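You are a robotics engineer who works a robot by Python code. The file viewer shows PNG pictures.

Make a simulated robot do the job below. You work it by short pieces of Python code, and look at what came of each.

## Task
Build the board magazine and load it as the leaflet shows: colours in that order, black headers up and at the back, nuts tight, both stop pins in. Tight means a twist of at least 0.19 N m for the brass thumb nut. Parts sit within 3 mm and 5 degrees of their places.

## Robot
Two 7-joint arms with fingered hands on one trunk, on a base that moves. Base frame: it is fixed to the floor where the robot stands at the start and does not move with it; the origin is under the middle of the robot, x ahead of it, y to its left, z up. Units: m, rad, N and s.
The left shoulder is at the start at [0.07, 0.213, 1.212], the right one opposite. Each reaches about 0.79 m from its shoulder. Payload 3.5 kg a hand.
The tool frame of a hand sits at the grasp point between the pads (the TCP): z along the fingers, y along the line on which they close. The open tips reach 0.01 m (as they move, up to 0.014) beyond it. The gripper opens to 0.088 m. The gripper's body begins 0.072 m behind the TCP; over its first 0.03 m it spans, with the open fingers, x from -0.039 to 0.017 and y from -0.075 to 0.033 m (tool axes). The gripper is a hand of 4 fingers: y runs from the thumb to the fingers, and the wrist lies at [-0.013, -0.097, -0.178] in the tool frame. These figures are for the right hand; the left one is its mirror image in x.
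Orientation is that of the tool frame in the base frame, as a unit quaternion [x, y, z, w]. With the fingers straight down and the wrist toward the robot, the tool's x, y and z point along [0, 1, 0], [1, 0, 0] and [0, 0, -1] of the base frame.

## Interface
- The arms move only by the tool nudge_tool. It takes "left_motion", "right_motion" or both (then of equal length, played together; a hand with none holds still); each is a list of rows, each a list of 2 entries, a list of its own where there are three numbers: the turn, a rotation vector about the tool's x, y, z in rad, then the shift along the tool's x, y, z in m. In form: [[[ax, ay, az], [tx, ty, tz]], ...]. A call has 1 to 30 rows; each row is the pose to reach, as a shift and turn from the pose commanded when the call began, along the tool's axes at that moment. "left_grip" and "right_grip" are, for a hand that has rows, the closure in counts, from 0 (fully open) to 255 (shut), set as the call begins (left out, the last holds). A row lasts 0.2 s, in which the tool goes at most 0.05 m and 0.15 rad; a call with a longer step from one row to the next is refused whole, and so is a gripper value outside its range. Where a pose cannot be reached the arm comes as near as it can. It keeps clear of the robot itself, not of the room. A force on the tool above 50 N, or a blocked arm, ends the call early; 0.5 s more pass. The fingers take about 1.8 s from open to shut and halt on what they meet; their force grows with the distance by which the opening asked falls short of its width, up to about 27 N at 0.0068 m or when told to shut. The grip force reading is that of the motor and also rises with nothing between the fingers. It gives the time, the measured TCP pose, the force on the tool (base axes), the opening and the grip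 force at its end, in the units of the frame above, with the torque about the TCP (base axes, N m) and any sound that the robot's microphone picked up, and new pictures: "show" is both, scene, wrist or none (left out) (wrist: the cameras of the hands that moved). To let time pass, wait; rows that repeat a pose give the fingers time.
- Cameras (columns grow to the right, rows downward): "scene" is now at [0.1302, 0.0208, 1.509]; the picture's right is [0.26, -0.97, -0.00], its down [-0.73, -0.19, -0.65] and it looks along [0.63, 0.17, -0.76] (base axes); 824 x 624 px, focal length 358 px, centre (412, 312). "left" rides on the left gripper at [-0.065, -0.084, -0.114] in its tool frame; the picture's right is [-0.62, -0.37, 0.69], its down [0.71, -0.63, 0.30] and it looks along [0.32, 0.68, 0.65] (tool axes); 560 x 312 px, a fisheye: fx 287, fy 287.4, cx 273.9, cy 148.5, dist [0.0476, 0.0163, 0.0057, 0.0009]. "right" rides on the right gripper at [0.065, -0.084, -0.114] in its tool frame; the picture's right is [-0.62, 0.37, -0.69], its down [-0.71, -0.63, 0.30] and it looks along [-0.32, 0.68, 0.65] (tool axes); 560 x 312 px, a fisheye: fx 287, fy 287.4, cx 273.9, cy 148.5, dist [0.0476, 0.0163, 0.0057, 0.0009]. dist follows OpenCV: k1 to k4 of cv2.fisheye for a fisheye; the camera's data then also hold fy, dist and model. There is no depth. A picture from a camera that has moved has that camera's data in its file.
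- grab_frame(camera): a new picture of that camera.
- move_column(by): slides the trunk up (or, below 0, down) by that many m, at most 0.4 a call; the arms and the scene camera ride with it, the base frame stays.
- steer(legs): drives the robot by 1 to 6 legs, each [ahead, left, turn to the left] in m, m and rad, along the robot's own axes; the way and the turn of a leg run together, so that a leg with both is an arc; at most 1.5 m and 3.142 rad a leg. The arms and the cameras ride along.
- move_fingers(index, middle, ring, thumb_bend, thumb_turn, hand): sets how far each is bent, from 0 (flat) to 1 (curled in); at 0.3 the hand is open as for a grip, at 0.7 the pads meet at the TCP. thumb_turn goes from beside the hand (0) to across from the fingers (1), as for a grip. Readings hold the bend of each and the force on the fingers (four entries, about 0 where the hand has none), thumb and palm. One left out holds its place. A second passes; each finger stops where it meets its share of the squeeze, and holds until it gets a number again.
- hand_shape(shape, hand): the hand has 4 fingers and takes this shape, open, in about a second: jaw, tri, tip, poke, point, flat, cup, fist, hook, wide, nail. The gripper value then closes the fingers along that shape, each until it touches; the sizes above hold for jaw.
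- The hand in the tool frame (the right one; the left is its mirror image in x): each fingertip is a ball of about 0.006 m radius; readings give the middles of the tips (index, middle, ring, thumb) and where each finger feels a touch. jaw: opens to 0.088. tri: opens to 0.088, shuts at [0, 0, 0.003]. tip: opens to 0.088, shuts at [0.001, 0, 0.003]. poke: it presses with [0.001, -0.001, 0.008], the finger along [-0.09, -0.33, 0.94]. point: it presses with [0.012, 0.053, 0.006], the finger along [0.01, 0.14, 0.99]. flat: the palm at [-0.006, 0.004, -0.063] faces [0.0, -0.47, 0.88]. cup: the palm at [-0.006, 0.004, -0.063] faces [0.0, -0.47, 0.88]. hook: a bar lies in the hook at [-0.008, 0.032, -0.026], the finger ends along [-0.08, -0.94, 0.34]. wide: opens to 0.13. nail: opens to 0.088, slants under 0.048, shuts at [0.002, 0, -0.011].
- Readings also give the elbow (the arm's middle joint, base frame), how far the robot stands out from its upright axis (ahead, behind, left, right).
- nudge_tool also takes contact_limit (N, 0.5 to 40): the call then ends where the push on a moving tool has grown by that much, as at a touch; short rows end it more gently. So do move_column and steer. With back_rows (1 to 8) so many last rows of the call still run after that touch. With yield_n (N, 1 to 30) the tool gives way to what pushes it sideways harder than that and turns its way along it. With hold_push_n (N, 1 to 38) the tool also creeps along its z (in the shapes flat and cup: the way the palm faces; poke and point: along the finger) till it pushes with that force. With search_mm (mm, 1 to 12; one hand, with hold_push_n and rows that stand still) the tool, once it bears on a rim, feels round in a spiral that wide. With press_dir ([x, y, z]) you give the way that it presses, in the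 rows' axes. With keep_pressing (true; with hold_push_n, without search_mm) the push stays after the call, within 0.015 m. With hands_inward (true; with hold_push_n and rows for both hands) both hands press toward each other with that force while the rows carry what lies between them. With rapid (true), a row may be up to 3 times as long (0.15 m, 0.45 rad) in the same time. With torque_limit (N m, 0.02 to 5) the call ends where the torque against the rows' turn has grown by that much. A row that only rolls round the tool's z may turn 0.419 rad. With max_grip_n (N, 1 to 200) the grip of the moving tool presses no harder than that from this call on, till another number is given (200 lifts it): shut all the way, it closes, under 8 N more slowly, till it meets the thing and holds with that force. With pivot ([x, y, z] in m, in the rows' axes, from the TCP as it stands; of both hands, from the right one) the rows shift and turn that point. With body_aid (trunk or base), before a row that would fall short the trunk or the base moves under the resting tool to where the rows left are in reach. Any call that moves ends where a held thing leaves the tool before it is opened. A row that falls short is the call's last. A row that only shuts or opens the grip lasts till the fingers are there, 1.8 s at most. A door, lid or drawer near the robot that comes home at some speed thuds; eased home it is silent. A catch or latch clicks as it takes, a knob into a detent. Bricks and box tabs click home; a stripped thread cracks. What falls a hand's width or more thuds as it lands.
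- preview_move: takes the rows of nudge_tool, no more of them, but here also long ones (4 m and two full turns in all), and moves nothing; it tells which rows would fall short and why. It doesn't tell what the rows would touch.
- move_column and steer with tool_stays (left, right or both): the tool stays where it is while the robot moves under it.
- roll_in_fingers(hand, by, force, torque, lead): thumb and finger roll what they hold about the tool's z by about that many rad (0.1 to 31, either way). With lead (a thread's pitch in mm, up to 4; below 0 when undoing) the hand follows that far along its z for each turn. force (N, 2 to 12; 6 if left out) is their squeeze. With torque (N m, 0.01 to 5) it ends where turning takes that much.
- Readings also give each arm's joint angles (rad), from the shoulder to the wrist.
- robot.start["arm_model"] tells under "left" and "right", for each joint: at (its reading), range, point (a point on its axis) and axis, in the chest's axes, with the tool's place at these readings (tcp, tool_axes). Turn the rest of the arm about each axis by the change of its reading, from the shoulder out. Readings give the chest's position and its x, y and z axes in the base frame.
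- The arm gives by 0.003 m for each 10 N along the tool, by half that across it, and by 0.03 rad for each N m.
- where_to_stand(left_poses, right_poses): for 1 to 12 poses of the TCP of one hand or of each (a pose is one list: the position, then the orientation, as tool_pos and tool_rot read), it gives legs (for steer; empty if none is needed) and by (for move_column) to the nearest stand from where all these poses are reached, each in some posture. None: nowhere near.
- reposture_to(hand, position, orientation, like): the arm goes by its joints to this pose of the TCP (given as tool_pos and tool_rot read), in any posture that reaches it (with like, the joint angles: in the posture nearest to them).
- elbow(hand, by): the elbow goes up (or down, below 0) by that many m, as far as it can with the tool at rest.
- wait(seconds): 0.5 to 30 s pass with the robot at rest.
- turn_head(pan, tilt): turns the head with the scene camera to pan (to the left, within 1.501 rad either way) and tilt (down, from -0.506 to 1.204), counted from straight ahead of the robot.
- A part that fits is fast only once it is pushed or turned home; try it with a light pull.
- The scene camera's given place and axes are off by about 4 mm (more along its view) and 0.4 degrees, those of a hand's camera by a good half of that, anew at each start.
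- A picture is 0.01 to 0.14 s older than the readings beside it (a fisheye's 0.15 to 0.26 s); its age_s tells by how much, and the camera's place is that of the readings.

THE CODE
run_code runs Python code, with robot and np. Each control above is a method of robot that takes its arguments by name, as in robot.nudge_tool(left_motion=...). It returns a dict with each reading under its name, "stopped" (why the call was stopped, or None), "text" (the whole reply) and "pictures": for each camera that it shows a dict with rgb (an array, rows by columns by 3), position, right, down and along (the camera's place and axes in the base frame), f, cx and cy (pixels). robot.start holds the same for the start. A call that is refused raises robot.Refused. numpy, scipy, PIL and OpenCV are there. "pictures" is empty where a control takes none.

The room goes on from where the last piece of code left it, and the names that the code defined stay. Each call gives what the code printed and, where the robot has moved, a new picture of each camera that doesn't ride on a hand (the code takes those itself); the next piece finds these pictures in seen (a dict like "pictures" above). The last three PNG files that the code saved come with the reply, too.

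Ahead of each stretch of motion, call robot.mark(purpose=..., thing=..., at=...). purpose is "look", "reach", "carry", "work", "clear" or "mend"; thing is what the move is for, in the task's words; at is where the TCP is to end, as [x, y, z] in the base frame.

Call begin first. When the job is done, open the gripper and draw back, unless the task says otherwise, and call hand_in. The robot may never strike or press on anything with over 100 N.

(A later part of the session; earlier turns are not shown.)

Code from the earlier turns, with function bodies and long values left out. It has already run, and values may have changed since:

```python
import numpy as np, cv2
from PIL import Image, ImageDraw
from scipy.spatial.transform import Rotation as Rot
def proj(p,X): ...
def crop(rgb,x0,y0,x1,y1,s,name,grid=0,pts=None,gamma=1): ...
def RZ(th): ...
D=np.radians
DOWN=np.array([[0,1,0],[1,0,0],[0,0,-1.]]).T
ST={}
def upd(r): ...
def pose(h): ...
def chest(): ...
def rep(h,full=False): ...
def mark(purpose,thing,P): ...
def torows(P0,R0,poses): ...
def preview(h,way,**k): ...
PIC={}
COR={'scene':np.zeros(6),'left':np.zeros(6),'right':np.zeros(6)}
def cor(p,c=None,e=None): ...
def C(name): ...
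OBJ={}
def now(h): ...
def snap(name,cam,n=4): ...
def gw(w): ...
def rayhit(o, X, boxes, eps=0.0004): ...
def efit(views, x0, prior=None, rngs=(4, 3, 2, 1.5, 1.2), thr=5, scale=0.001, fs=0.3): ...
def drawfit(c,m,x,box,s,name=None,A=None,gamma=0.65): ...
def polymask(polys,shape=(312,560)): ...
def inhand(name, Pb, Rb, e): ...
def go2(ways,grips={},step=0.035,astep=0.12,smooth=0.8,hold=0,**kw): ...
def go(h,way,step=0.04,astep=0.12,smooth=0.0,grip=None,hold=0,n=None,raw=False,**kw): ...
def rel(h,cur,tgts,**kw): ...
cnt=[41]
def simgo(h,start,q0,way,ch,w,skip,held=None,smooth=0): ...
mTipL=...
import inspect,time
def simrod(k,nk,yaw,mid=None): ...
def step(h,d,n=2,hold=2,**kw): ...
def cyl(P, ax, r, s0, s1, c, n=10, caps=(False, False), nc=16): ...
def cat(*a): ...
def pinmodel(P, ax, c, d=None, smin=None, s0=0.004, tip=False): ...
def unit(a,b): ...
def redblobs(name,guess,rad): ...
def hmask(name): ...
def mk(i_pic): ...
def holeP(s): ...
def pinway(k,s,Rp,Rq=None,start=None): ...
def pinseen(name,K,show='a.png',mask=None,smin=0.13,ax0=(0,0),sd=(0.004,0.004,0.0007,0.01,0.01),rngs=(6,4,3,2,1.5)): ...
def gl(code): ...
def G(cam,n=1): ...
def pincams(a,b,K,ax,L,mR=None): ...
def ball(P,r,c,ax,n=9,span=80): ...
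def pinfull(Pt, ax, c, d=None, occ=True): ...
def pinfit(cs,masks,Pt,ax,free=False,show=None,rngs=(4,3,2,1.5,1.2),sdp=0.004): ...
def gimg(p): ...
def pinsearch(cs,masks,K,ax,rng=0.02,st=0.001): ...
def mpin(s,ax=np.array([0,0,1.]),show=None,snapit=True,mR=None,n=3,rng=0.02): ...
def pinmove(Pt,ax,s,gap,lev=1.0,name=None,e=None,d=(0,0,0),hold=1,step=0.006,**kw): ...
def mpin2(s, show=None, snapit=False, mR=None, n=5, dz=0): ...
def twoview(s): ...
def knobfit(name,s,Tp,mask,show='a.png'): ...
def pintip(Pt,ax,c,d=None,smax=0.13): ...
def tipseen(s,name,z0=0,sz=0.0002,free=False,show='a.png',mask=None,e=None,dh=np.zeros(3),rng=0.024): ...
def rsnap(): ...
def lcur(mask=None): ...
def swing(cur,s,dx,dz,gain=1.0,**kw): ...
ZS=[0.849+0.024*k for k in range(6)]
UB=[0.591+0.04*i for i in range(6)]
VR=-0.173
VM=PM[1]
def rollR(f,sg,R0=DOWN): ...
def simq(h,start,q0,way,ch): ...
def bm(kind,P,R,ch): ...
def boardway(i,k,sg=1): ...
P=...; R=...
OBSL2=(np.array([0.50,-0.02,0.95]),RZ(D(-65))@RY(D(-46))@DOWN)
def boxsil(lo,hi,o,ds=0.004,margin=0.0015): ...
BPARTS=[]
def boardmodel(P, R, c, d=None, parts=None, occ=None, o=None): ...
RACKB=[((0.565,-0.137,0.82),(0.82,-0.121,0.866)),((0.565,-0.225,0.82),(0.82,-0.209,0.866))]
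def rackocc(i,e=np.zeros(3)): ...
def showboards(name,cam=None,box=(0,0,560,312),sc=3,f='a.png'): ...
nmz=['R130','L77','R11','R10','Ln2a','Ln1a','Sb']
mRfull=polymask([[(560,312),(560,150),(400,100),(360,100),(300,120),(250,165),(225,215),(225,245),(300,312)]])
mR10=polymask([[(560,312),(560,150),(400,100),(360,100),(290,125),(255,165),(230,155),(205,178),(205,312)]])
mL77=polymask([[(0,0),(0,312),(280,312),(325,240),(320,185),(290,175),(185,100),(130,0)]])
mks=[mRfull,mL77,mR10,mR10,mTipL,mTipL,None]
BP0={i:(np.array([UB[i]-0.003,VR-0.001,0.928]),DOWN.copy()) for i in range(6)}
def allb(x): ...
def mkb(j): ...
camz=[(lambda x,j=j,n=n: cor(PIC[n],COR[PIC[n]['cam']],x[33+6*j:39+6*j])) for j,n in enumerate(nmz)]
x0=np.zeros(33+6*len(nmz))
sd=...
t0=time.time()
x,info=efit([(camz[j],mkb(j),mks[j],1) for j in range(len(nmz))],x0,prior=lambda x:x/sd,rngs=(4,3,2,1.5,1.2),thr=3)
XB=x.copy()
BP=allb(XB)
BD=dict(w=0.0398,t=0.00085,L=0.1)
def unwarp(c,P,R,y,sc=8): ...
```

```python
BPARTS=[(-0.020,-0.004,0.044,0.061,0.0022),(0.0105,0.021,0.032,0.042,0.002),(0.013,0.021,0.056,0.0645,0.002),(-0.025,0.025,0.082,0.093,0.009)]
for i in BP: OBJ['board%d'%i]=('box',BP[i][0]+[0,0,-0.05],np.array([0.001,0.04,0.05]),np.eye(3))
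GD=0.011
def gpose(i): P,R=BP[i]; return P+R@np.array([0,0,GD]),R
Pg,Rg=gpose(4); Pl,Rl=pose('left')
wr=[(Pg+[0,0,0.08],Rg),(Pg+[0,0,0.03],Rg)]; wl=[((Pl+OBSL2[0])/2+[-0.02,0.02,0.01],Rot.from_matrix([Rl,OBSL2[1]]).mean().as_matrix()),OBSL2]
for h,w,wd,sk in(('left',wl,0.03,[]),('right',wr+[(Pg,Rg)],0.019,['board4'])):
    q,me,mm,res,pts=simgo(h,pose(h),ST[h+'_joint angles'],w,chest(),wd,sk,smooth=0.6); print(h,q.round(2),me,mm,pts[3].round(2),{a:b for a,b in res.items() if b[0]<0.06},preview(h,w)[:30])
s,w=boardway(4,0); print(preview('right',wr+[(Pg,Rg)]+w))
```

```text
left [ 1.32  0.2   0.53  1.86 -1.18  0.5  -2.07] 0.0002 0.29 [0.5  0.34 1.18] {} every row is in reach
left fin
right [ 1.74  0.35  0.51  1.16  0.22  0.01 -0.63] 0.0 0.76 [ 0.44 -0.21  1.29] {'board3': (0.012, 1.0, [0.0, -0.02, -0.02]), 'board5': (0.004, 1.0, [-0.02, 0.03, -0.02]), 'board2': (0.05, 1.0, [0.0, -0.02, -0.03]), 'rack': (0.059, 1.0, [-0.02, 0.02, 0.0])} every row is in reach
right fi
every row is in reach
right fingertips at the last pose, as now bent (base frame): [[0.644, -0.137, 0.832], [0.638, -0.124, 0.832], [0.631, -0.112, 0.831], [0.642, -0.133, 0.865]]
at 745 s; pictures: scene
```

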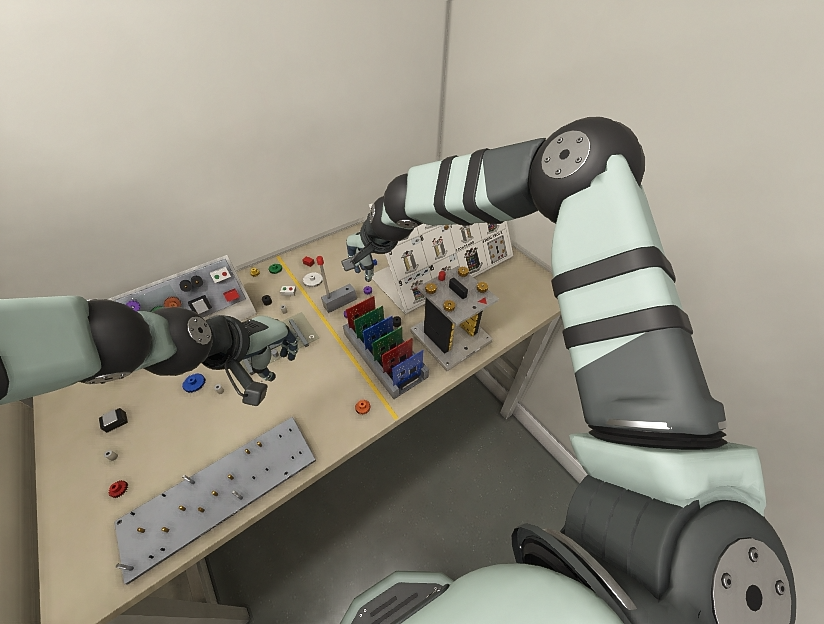

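```python
mark('reach','green board',Pg)
go2({'left':wl,'right':[(Pg+[0,0,0.08],Rg),(Pg+[0,0,0.027],Rg)]},{'right':gw(0.014)},step=0.025,astep=0.09,smooth=0.6,hold=1); rep('left'); rep('right'); print(ST['right_fingertips'])
cnt[0]+=1; now('left'); now('right'); snap('L%d'%cnt[0],'left',6); snap('R%d'%cnt[0],'right',6); snap('S%d'%cnt[0],'scene',4)
crop(PIC['L%d'%cnt[0]]['rgb'],0,0,560,312,3,'a.png',gamma=0.8); showboards('R%d'%cnt[0],f='b.png')
```

```text
left P [ 0.5015 -0.0197  0.9511] z [ 0.306 -0.652 -0.694] y [ 0.294 -0.628  0.72 ] F [-0.4  0.8  0.1] T [ 0.01  0.01 -0.01] w 0.0286 gf 0.0
   q [1.33, 0.201, 0.527, 1.873, -1.189, 0.508, -2.084] elbow [0.503 0.342 1.178] chest [0.129  0.1292 1.272 ] stopped None t 747.2
right P [ 0.7507 -0.1731  0.9442] z [ 0.008  0.006 -1.   ] y [1.    0.006 0.008] F [ 0.1 -1.  -0.3] T [ 0.01  0.03 -0.02] w 0.0154 gf 0.0
   q [1.827, 0.368, 0.489, 1.225, 0.241, -0.002, -0.611] elbow [ 0.426 -0.216  1.319] chest [0.129  0.1292 1.272 ] stopped None t 747.2
[[0.0046, 0.013, 0.003], [-0.0092, 0.014, 0.003], [-0.0238, 0.0141, -0.0004], [0.0005, -0.0139, 0.0014]]
at 747 s; pictures: scene, a.png, b.png
```

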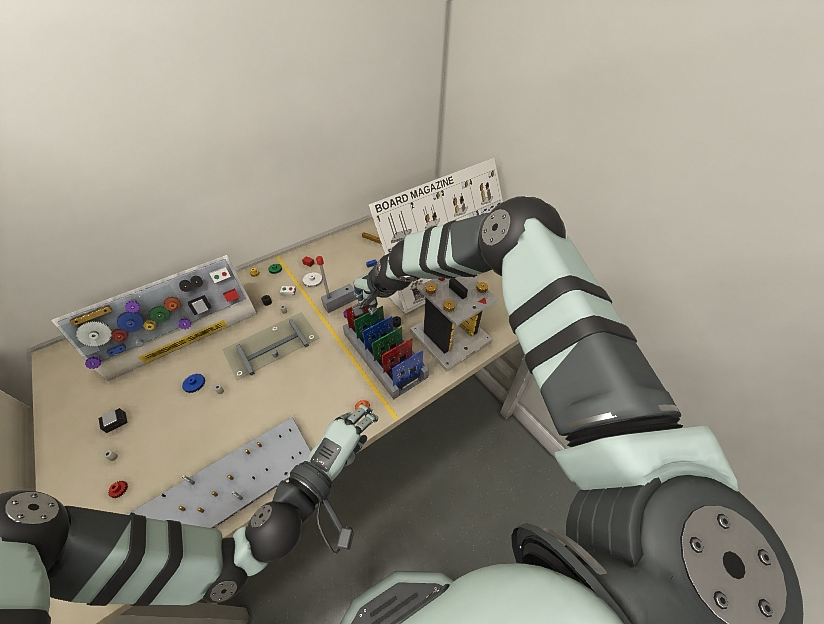

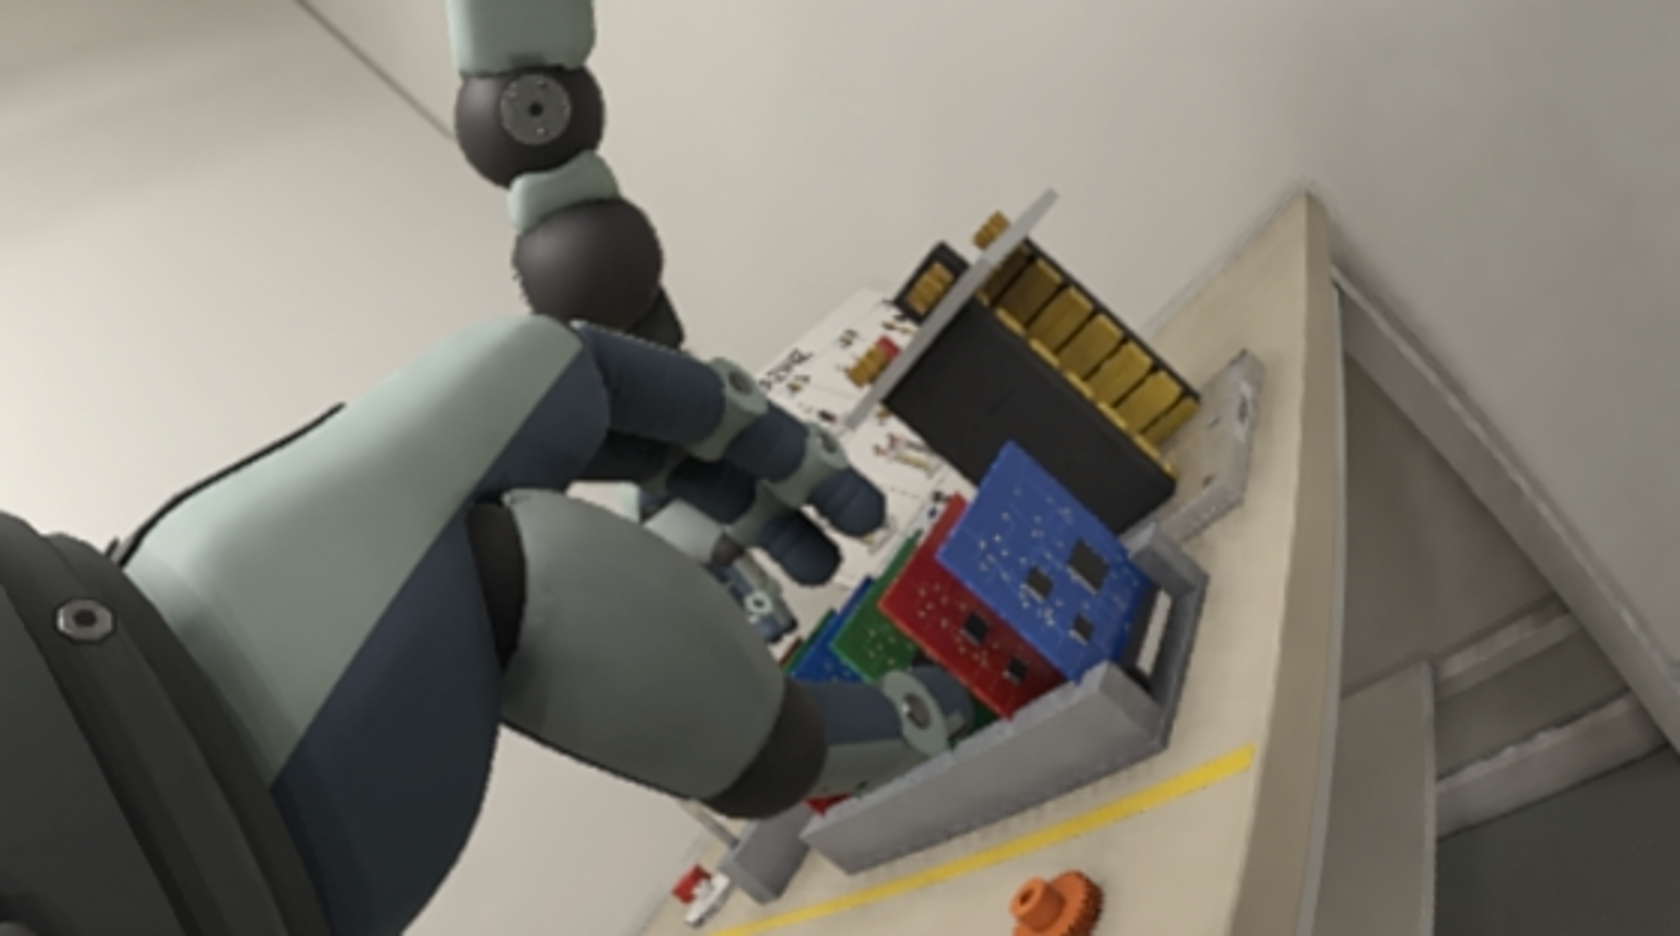

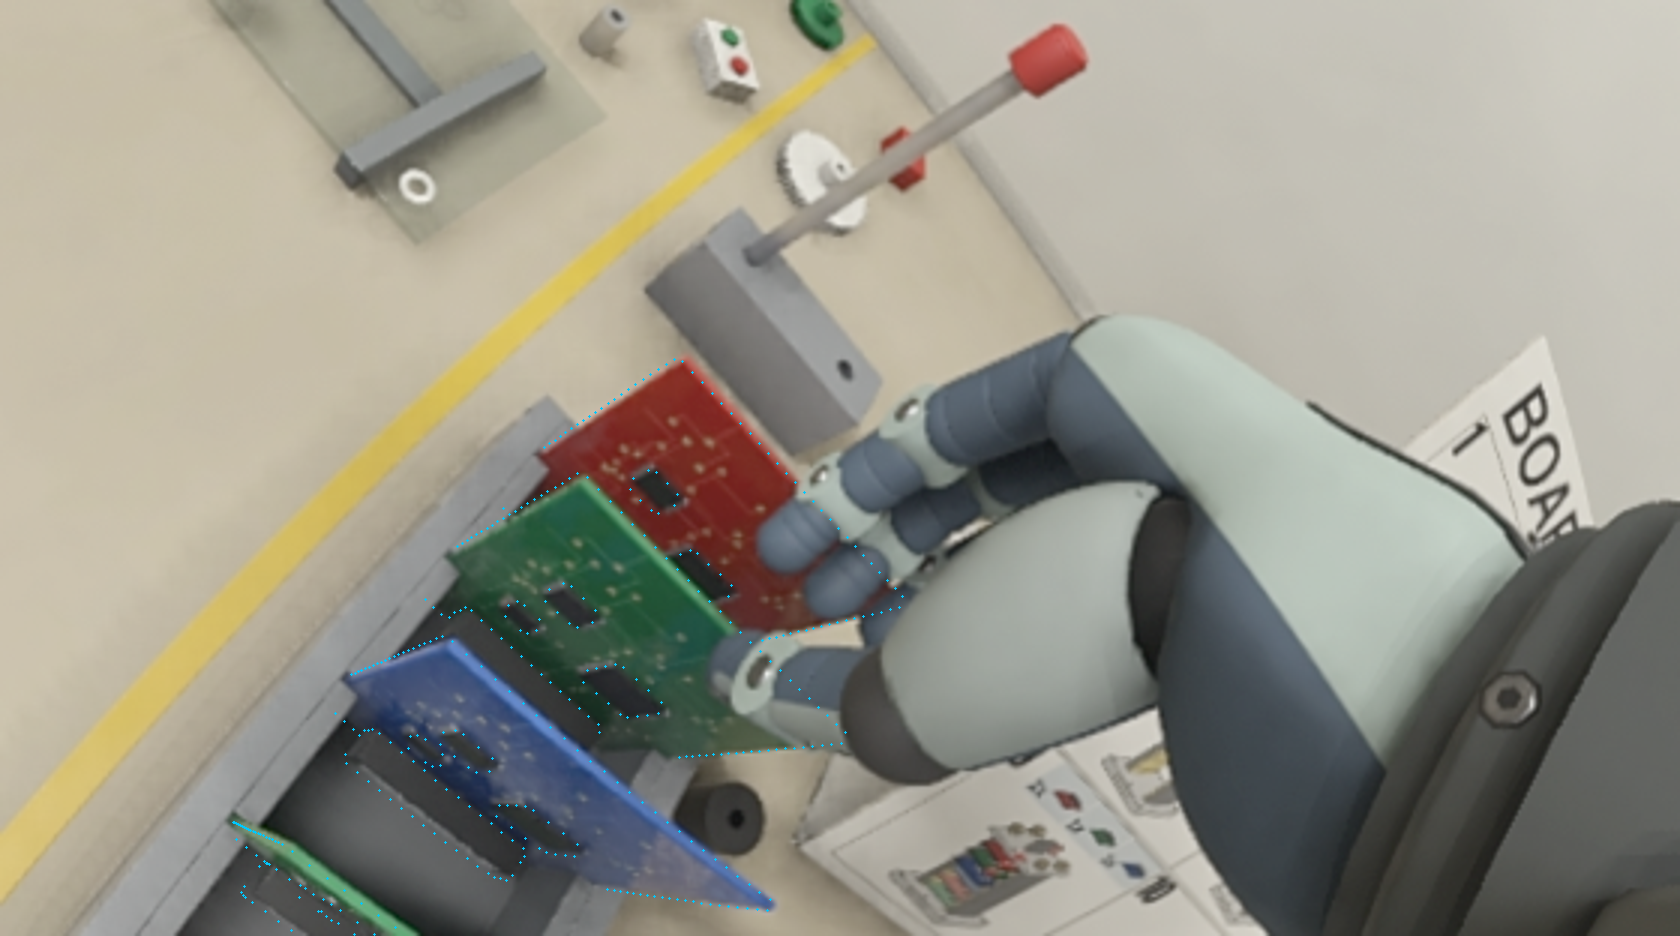

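```python
mRb=polymask([[(560,312),(560,150),(400,100),(360,100),(300,120),(248,168),(248,190),(262,200),(262,206),(240,205),(232,222),(238,240),(300,275),(330,312)]])
def rackfit(name,live,show=None,mask=None):
    p=PIC[name]; cam=lambda x: cor(p,COR['right'],x)
    def m(x,c):
        o=[]
        for i in live:
            X,T,V=boardmodel(*BP[i],c,parts=BPARTS[:3]); V&=(X[:,2]>0.8685)
            for jj in live:
                if jj!=i: V&=~rayhit(BP[jj][1].T@(c['position']-BP[jj][0]),(X-BP[jj][0])@BP[jj][1],[((-0.0415,-0.002,-0.0015),(0.0415,0.002,0.1))],0)
            o.append((X,T,V))
        return cat(*o)
    x,info=efit([(cam,m,mRb if mask is None else mask,1)],np.zeros(6),prior=lambda x:x/[.002,.002,.002,.003,.003,.003],rngs=(4,3,2,1.5,1.2),thr=3); print(name,info['n'],round(info['med'],2),(x*1000).round(1))
    if show: drawfit(cam(x),m,x,(60,80,330,312),4,show,info['A'][0])
    return inhand(name,np.zeros(3),np.eye(3),x)[1],cam(x)
LIVE=[0,1,2,3,4,5]; cur,c=rackfit('R%d'%cnt[0],LIVE,'a.png'); print('hand - grip pose',(cur[0]-Pg)*1000,np.degrees(Rot.from_matrix(cur[1]@Rg.T).as_rotvec()))
print([proj(c,cur[0]+cur[1]@np.array(t)).round(1) for t in ST['right_fingertips']])
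im=crop(PIC['R%d'%cnt[0]]['rgb'],225,155,305,245,10,None,gamma=0.8); im=np.array(im)
for t in ST['right_fingertips']:
    u,v=proj(c,cur[0]+cur[1]@np.array(t)); cv2.circle(im,(int((u-225+0.5)*10),int((v-155+0.5)*10)),int(10*287*0.006/np.linalg.norm(c['position']-cur[0]-cur[1]@np.array(t))),(255,255,0),1)
Image.fromarray(im).save('b.png')
```

```text
R131 [223] 0.13 [-0.6  1.1  1.7 -0.2  3.4  1.9]
hand - grip pose [ 1.096   1.6533 28.407 ] [0.2901 0.1769 0.2878]
[array([260. , 176.9]), array([275.4, 191.6]), array([294.2, 206.1]), array([246.4, 217.2])]
at 747 s; pictures: a.png, b.png
```

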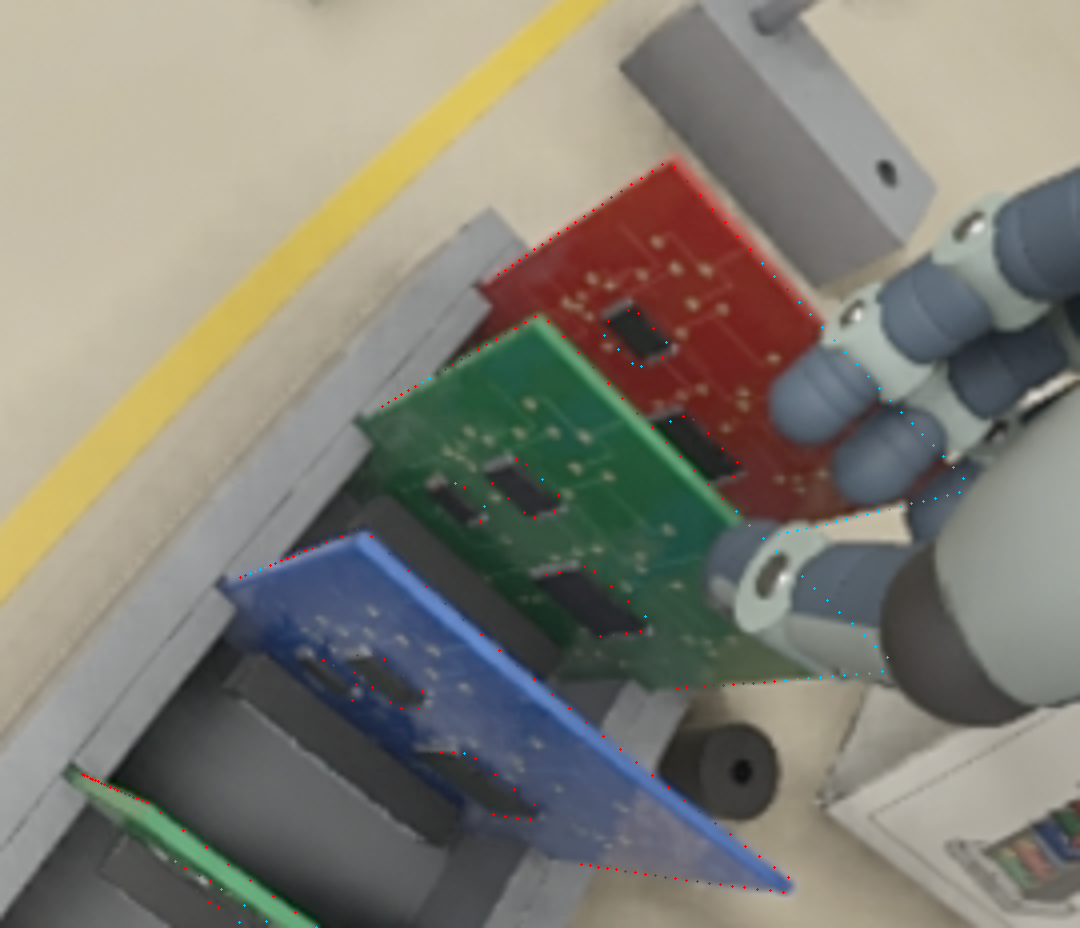

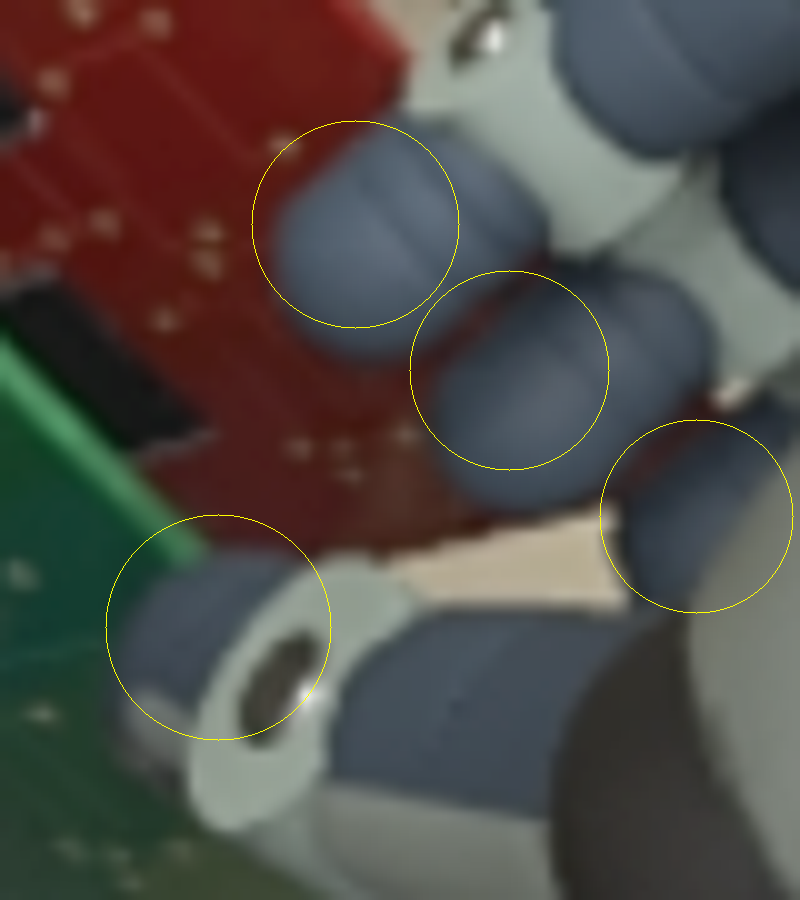

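```python
BIAS=np.array([0.002,0.0007,0.0])
def gpose(i): P,R=BP[i]; return P+R@(BIAS+[0,0,GD]),R
Pg,Rg=gpose(4); r=rel('right',cur,[(Pg+[0,0,0.015],cur[1]),(Pg,cur[1])],step=0.008,raw=True,hold=1,contact_limit=3); rep('right')
cnt[0]+=1; snap('R%d'%cnt[0],'right',4); cur,c=rackfit('R%d'%cnt[0],LIVE,'a.png'); print('hand - grip pose',(cur[0]-Pg)*1000,np.degrees(Rot.from_matrix(cur[1]@Rg.T).as_rotvec()))
```

```text
right P [ 0.7491 -0.1755  0.916 ] z [ 0.009  0.009 -1.   ] y [1.    0.004 0.009] F [-0.1  0.5  0.5] T [0.02 0.05 0.  ] w 0.0154 gf 0.0
   q [1.751, 0.354, 0.482, 1.169, 0.202, 0.014, -0.614] elbow [ 0.435 -0.215  1.295] chest [0.129  0.1293 1.2719] stopped None t 748.7
R132 [191] 0.16 [ 0.6  2.1  4.3 -1.2  2.5  1.2]
hand - grip pose [-0.8156 -1.2651  3.3317] [0.0203 0.1008 0.3004]
at 749 s; pictures: scene, a.png
```

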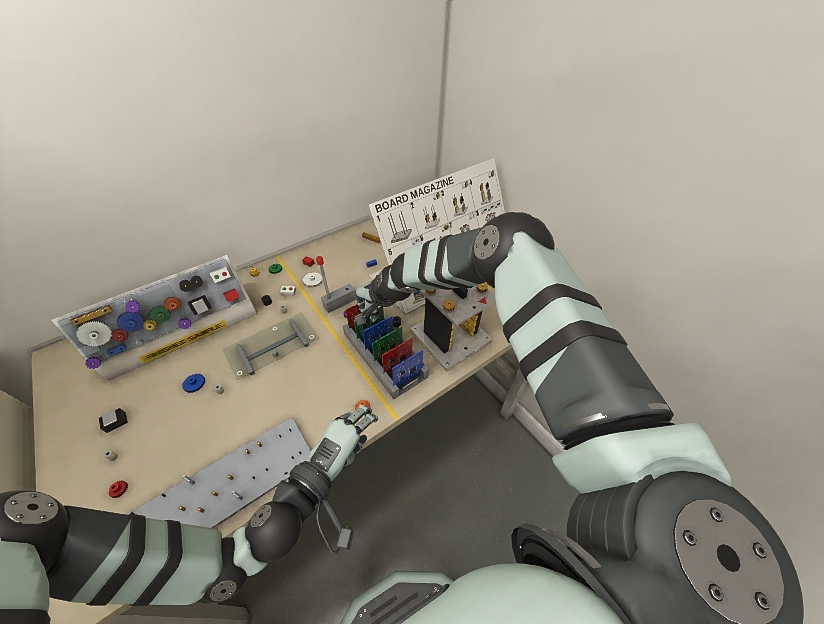

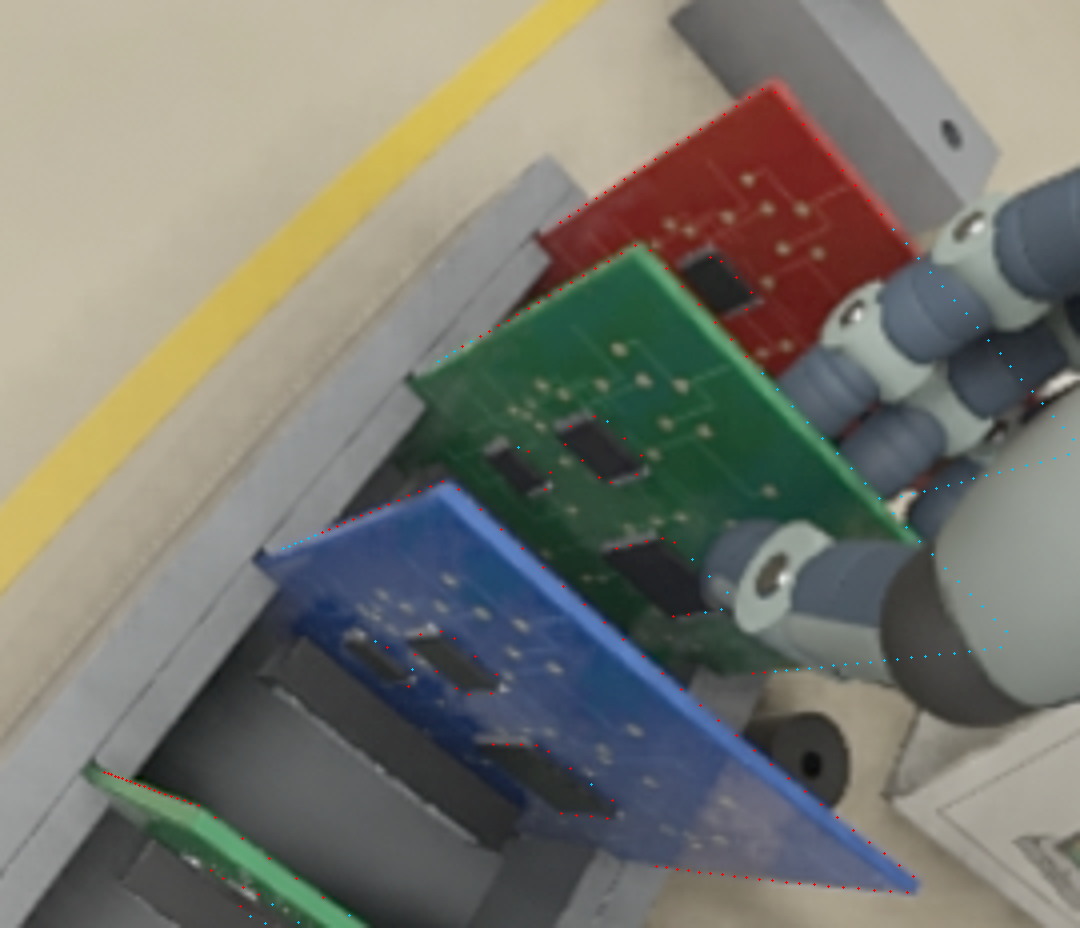

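```python
r=upd(robot.nudge_tool(right_motion=[[[0,0,0],[0.0005,0.0005,0.0005]]]*5,right_grip=255,max_grip_n=20)); rep('right'); print(ST['right_finger forces'],ST.get('right_touch'),ST['right_fingertips'])
mRc=polymask([[(560,312),(560,150),(400,100),(360,100),(300,120),(262,160),(262,196),(240,196),(232,212),(238,232),(300,275),(330,312)]])
def inhandfit(name,guess,show=None,zmax=1,mask=None,sd=None,rngs=(5,4,3,2,1.5,1.2),occ=None,free=False):
    # the board's pose in the (camera's) tool frame
    c=C(name); P,R=PIC[name]['tool']; Pb,Rb=P+R@guess[0],R@guess[1]; piv=Pb+Rb@[0,0,0.014]
    def pp(x): Q=Rb@Rot.from_rotvec(x[3:6]).as_matrix(); return piv+Rb@x[:3]-Q@[0,0,0.014],Q
    def m(x,c):
        X,T,V=boardmodel(*pp(x),c,o=Rb.T@(c['position']-Pb),occ=occ); return X,T,V&(((X-pp(x)[0])@pp(x)[1])[:,2]<zmax)
    sd=np.array(sd or [0.002,0.001,0.002,0.06,0.04,0.04]); x,info=efit([(c,m,mRc if mask is None else mask,1)],np.zeros(6),prior=lambda x:x/sd,rngs=rngs,thr=3)
    Pn,Rn_=pp(x); inh=(R.T@(Pn-P),R.T@Rn_); print(name,info['n'],round(info['med'],2),'in tool',(inh[0]*1000).round(1),np.degrees(Rot.from_matrix(inh[1]).as_rotvec()).round(2),'sd',(info['sd']*1000).round(1))
    if show: drawfit(c,m,x,(100,80,330,290),4,show,info['A'][0])
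    return inh
cnt[0]+=1; snap('R%d'%cnt[0],'right',4); INB0=(-BIAS-[0,0,GD],np.eye(3)); INB=inhandfit('R%d'%cnt[0],INB0,'a.png',zmax=0.055)
```

```text
right P [ 0.7507 -0.175   0.9161] z [ 0.009  0.009 -1.   ] y [1.    0.007 0.009] F [ 2.6 -0.3 -0.5] T [-0.04 -0.08  0.09] w 0.0 gf 20.0
   q [1.749, 0.353, 0.482, 1.166, 0.201, 0.014, -0.616] elbow [ 0.433 -0.212  1.297] chest [0.1286 0.129  1.2716] stopped None t 750.5
[11.0, 6.3, 3.8, 0.0, 18.5, 0.0] [[0.0057, 0.001, 0.0026], [-0.0092, 0.0008, 0.003], [-0.0228, 0.0011, 0.0009], [0.0009, -0.0009, 0.0016]] [[0.0051, 0.0039, 0.0033], [-0.009, 0.0045, 0.0024], [-0.0228, 0.0036, 0.0003], [0.0009, -0.0058, 0.0023]]
R133 [43] 0.1 in tool [ -1.4  -0.9 -10.7] [0.29 0.05 0.87] sd [0.2 0.5 0.8 7.6 4.6 6. ]
at 751 s; pictures: scene, a.png
```

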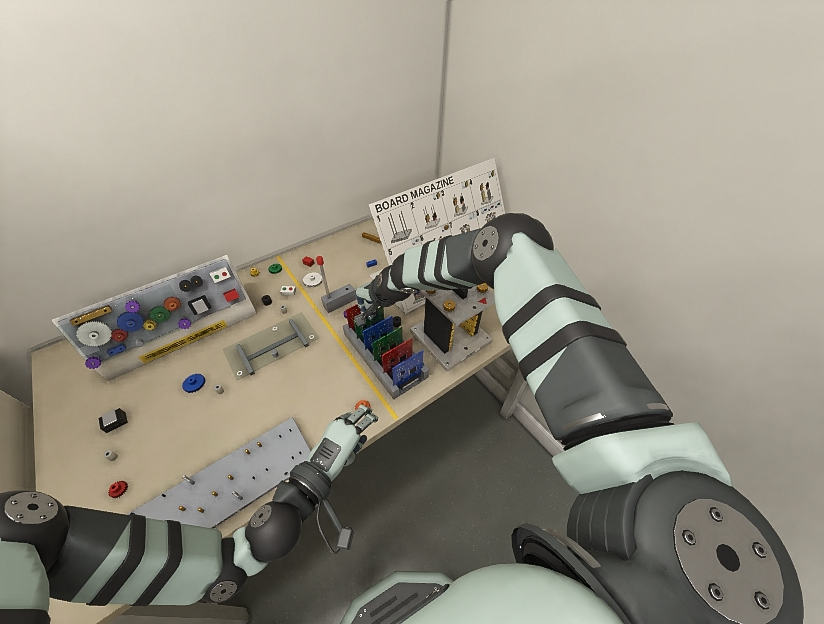

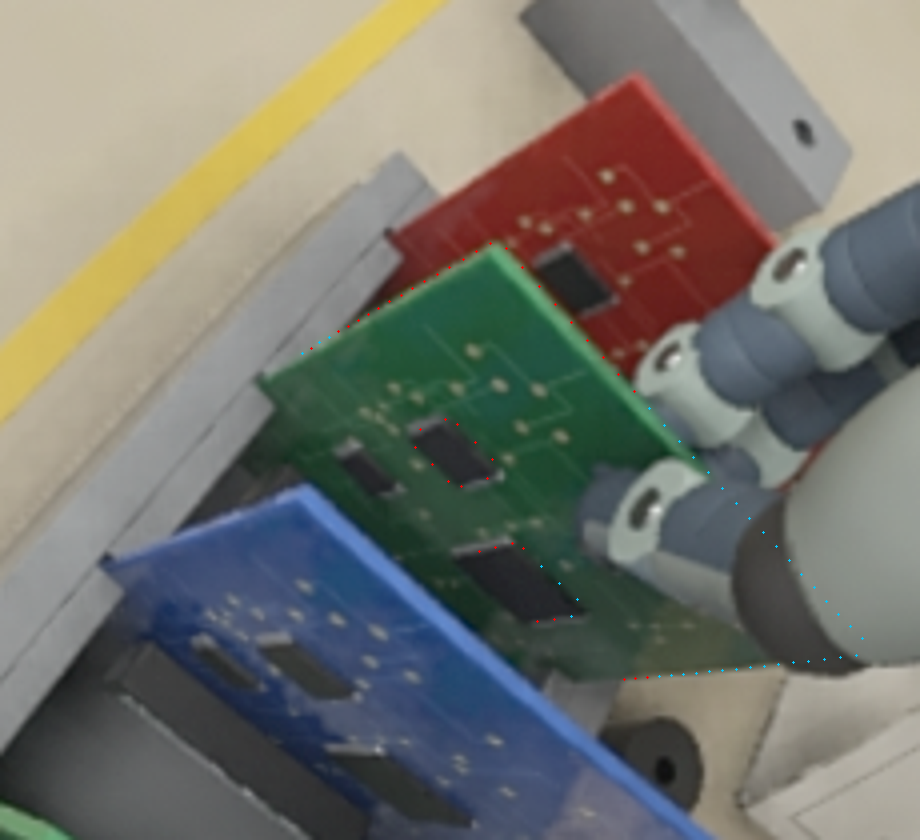

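```python
mark('carry','green board',np.array([0.552,VM,ZS[0]]))
P,R=pose('right'); r=go('right',[(P+[0.0005,0,0.045],R)],step=0.008,raw=True,contact_limit=8); rep('right'); assert not r['stopped']
r=go('right',[(P+[0,0,0.115],R)],step=0.025,raw=True,hold=2); rep('right'); print(ST['right_finger forces'],ST.get('right_touch'),ST['right_fingertips'])
LIVE.remove(4); OBJ.pop('board4')
cnt[0]+=1; snap('R%d'%cnt[0],'right',6); snap('L%d'%cnt[0],'left',6)
mRc=polymask([[(560,312),(560,150),(400,100),(360,100),(300,120),(256,162),(256,192),(242,192),(240,215),(285,247),(300,252),(330,312)]])
INB=inhandfit('R%d'%cnt[0],INB0,'a.png',rngs=(9,7,5,3,2,1.5,1.2),sd=[0.002,0.001,0.002,0.08,0.05,0.1]); crop(PIC['L%d'%cnt[0]]['rgb'],130,40,400,280,4,'b.png',gamma=0.8)
```

```text
STOPPED stopped in row 3 (right hand): the force on the tool changed by as much as was asked; the commanded pose now lies on the row's line, as far along as the tool got
right P [ 0.7509 -0.1746  0.9242] z [ 0.009  0.009 -1.   ] y [1.    0.007 0.009] F [0.4 0.  0.3] T [-0.02 -0.03  0.11] w 0.0 gf 20.1
   q [1.772, 0.356, 0.478, 1.183, 0.208, 0.009, -0.613] elbow [ 0.431 -0.215  1.301] chest [0.1281 0.1293 1.2717] stopped stopped in row 3 (right hand): the force on the tool changed by as much as was asked; the commanded pose now lies on the row's line, as far along as the tool got t 751.8
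Traceback (most recent call last):
  File "code272", line 2, in <module>
    P,R=pose('right'); r=go('right',[(P+[0.0005,0,0.045],R)],step=0.008,raw=True,contact_limit=8); rep('right'); assert not r['stopped']
                                                                                                                        ^^^^^^^^^^^^^^^^
AssertionError
at 752 s; pictures: scene
```

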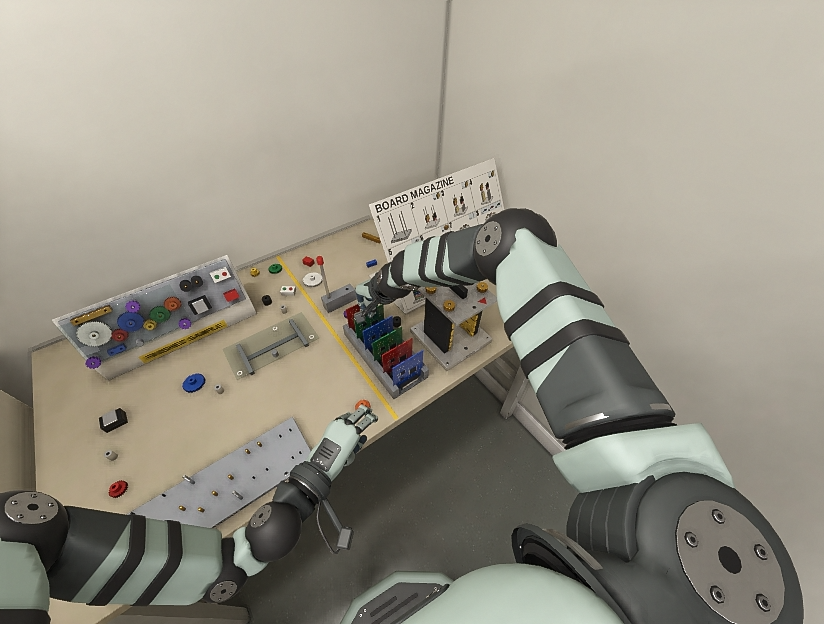

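```python
print(ST['right_finger forces'],ST.get('right_touch'),ST['right_fingertips'])
cnt[0]+=1; snap('R%d'%cnt[0],'right',6); snap('L%d'%cnt[0],'left',6)
mRc=polymask([[(560,312),(560,150),(400,100),(360,100),(300,120),(256,162),(256,192),(242,192),(240,215),(285,247),(300,252),(330,312)]])
INB=inhandfit('R%d'%cnt[0],INB0,'a.png',zmax=0.06)
cur,c=rackfit('R%d'%cnt[0],[2,3,5]); Pb,Rb=cur[0]+cur[1]@INB[0],cur[1]@INB[1]; print('board moved',(Pb-BP[4][0])*1000,np.degrees(Rot.from_matrix(Rb@BP[4][1].T).as_rotvec()), 'lower end',(Pb+Rb@[0,0,0.1]-BP[4][0]-BP[4][1]@[0,0,0.1])*1000)
a=PIC['L131']['rgb'].astype(float); b=PIC['L%d'%cnt[0]]['rgb'].astype(float)
Image.fromarray(np.clip(128+3*(b-a)[100:312,220:450],0,255).astype(np.uint8)).resize((920,848),Image.BICUBIC).save('b.png')
```

```text
[11.1, 5.3, 3.4, 0.1, 18.9, 0.1] [[0.0066, 0.0009, 0.0031], [-0.01, 0.0013, 0.0034], [-0.0234, 0.0005, 0.0016], [0.0003, -0.0014, 0.0024]] [[0.0051, 0.0039, 0.0033], [-0.0102, 0.0038, 0.0032], [-0.0233, 0.0044, 0.0009], [0.0009, -0.0058, 0.0023]]
R134 [59] 0.1 in tool [ -1.2  -1.4 -10.8] [-0.43  0.59  0.86] sd [0.2 0.5 0.8 5.6 3.6 6. ]
R134 [152] 0.14 [ 0.1  0.9  0.5 -2.9  1.6  1.8]
board moved [-0.9849 -0.1956  7.3285] [ 0.6121 -0.4139 -0.4763] lower end [-0.2532  0.8646  7.3477]
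at 752 s; pictures: a.png, b.png
```

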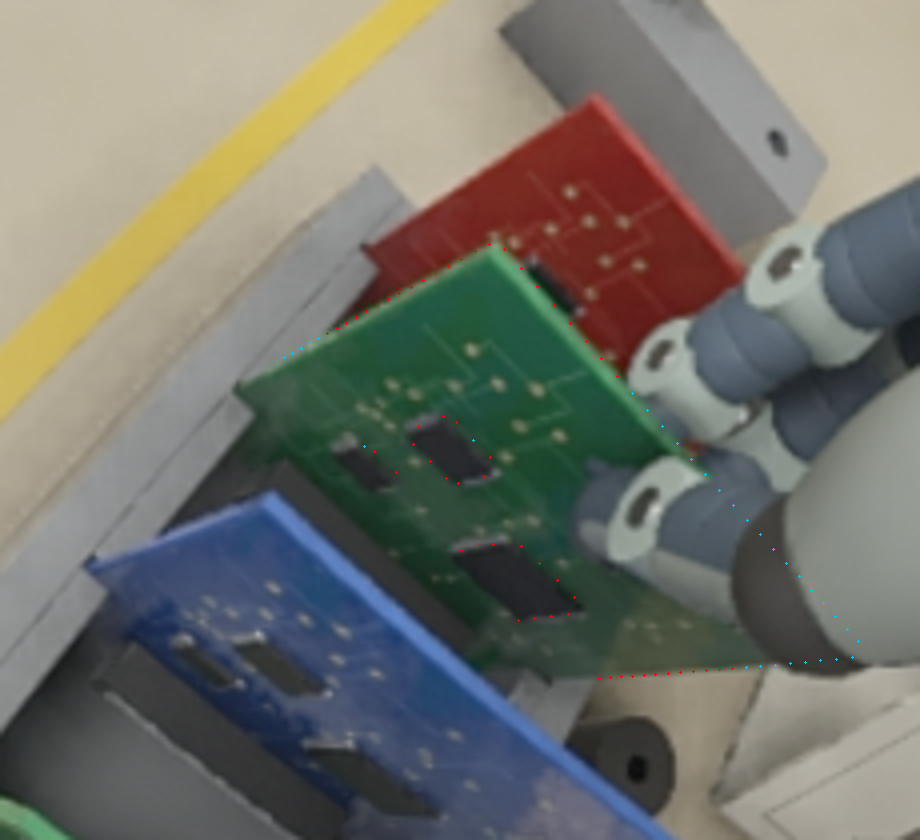

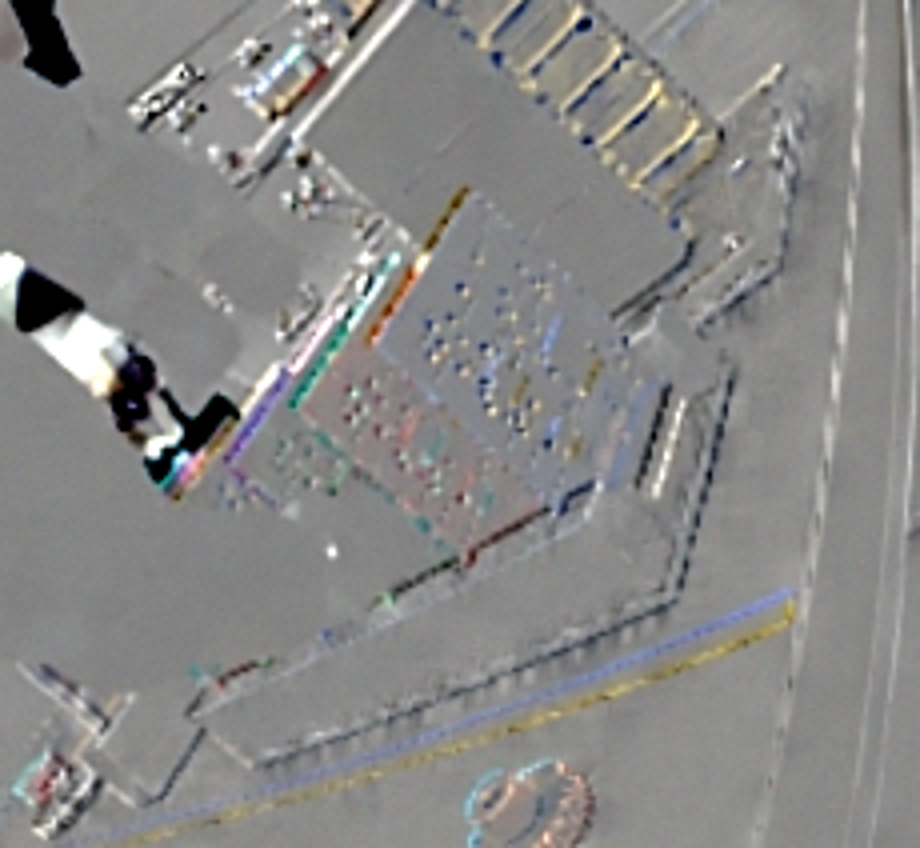

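```python
P,R=pose('right'); R2=RZ(D(2.5))@R
ps=[(P+np.array(d)*1e-3,RZ(D(a))@R) for d,a in [((0.6,0,0),1.3),((1.0,0.3,1),2.5),((1.0,0.3,4),2.5),((1.0,0.3,9),2.5),((1.0,0.3,14),2.5)]]
r=upd(robot.nudge_tool(right_motion=torows(P,R,ps),contact_limit=9)); rep('right'); print(ST['right_finger forces'])
```

```text
right P [ 0.7514 -0.1738  0.936 ] z [ 0.012  0.007 -1.   ] y [0.999 0.049 0.013] F [-0.3  1.  -0.8] T [ 0.02 -0.04  0.03] w 0.0 gf 20.1
   q [1.806, 0.365, 0.469, 1.203, 0.194, -0.016, -0.641] elbow [ 0.434 -0.216  1.312] chest [0.128  0.1289 1.2716] stopped None t 753.2
[10.9, 4.7, 3.4, 0.0, 18.8, 0.0]
at 753 s; pictures: scene
```

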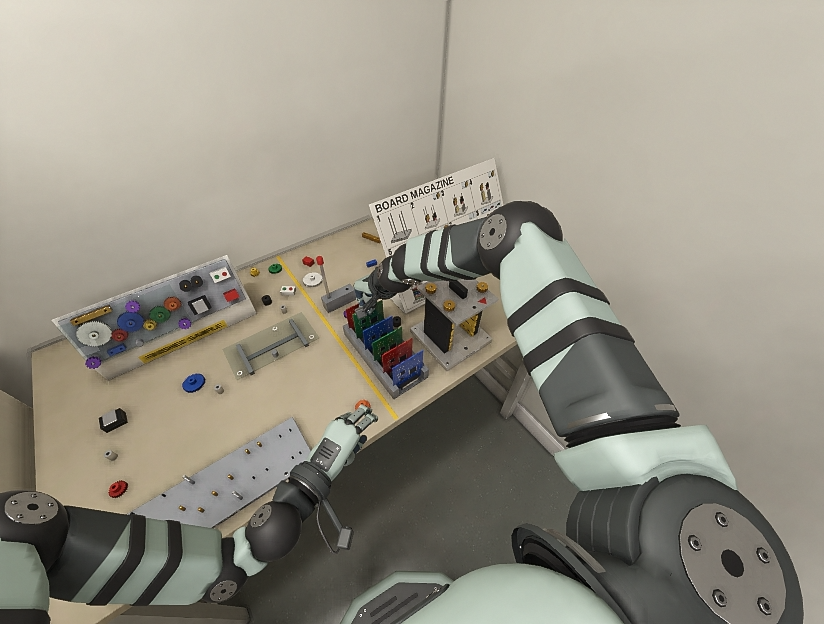

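```python
P,R=pose('right'); r=go('right',[(P+[0,0,0.025],R)],step=0.008,raw=True,contact_limit=9); rep('right'); assert not r['stopped']
r=go('right',[(P+[0,0,0.1],R)],step=0.025,raw=True,hold=2); rep('right'); print(ST['right_finger forces'],ST.get('right_touch'),ST['right_fingertips'])
LIVE.remove(4); OBJ.pop('board4')
cnt[0]+=1; snap('R%d'%cnt[0],'right',6); snap('L%d'%cnt[0],'left',6)
INB=inhandfit('R%d'%cnt[0],(INB[0],RZ(D(3.5))),'a.png',rngs=(9,7,5,3,2,1.5,1.2),sd=[0.002,0.001,0.002,0.08,0.05,0.1]); crop(PIC['L%d'%cnt[0]]['rgb'],130,40,400,280,4,'b.png',gamma=0.8)
```

```text
right P [ 0.7523 -0.1752  0.9615] z [ 0.011  0.005 -1.   ] y [0.999 0.046 0.011] F [-0.   0.2 -0.6] T [-0.    0.02 -0.02] w 0.0 gf 20.0
   q [1.874, 0.374, 0.466, 1.244, 0.22, -0.037, -0.632] elbow [ 0.428 -0.218  1.332] chest [0.128  0.1289 1.2716] stopped None t 754.8
right P [ 0.7496 -0.1741  1.0342] z [ 0.011  0.005 -1.   ] y [0.999 0.046 0.011] F [-0.6  0.5  0. ] T [-0.01 -0.07  0.05] w 0.0 gf 19.9
   q [2.065, 0.389, 0.459, 1.34, 0.298, -0.115, -0.607] elbow [ 0.405 -0.221  1.381] chest [0.1279 0.129  1.2716] stopped None t 755.8
[12.6, 4.2, 1.5, 0.0, 18.1, 0.0] [[0.0042, 0.0018, 0.0026], [-0.0083, -0.0008, 0.002], [-0.0225, -0.0037, -0.0023], [0.0005, -0.0008, 0.0028]] [[0.003, 0.0044, 0.003], [-0.0093, 0.0034, 0.002], [-0.023, 0.0002, -0.0014], [0.0008, -0.0043, 0.0012]]
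R135 [90] 0.22 in tool [ -1.5   3.4 -12.2] [ 4.54 -2.25  1.53] sd [0.1 0.4 0.5 3.8 1.5 5. ]
at 756 s; pictures: scene, a.png, b.png
```

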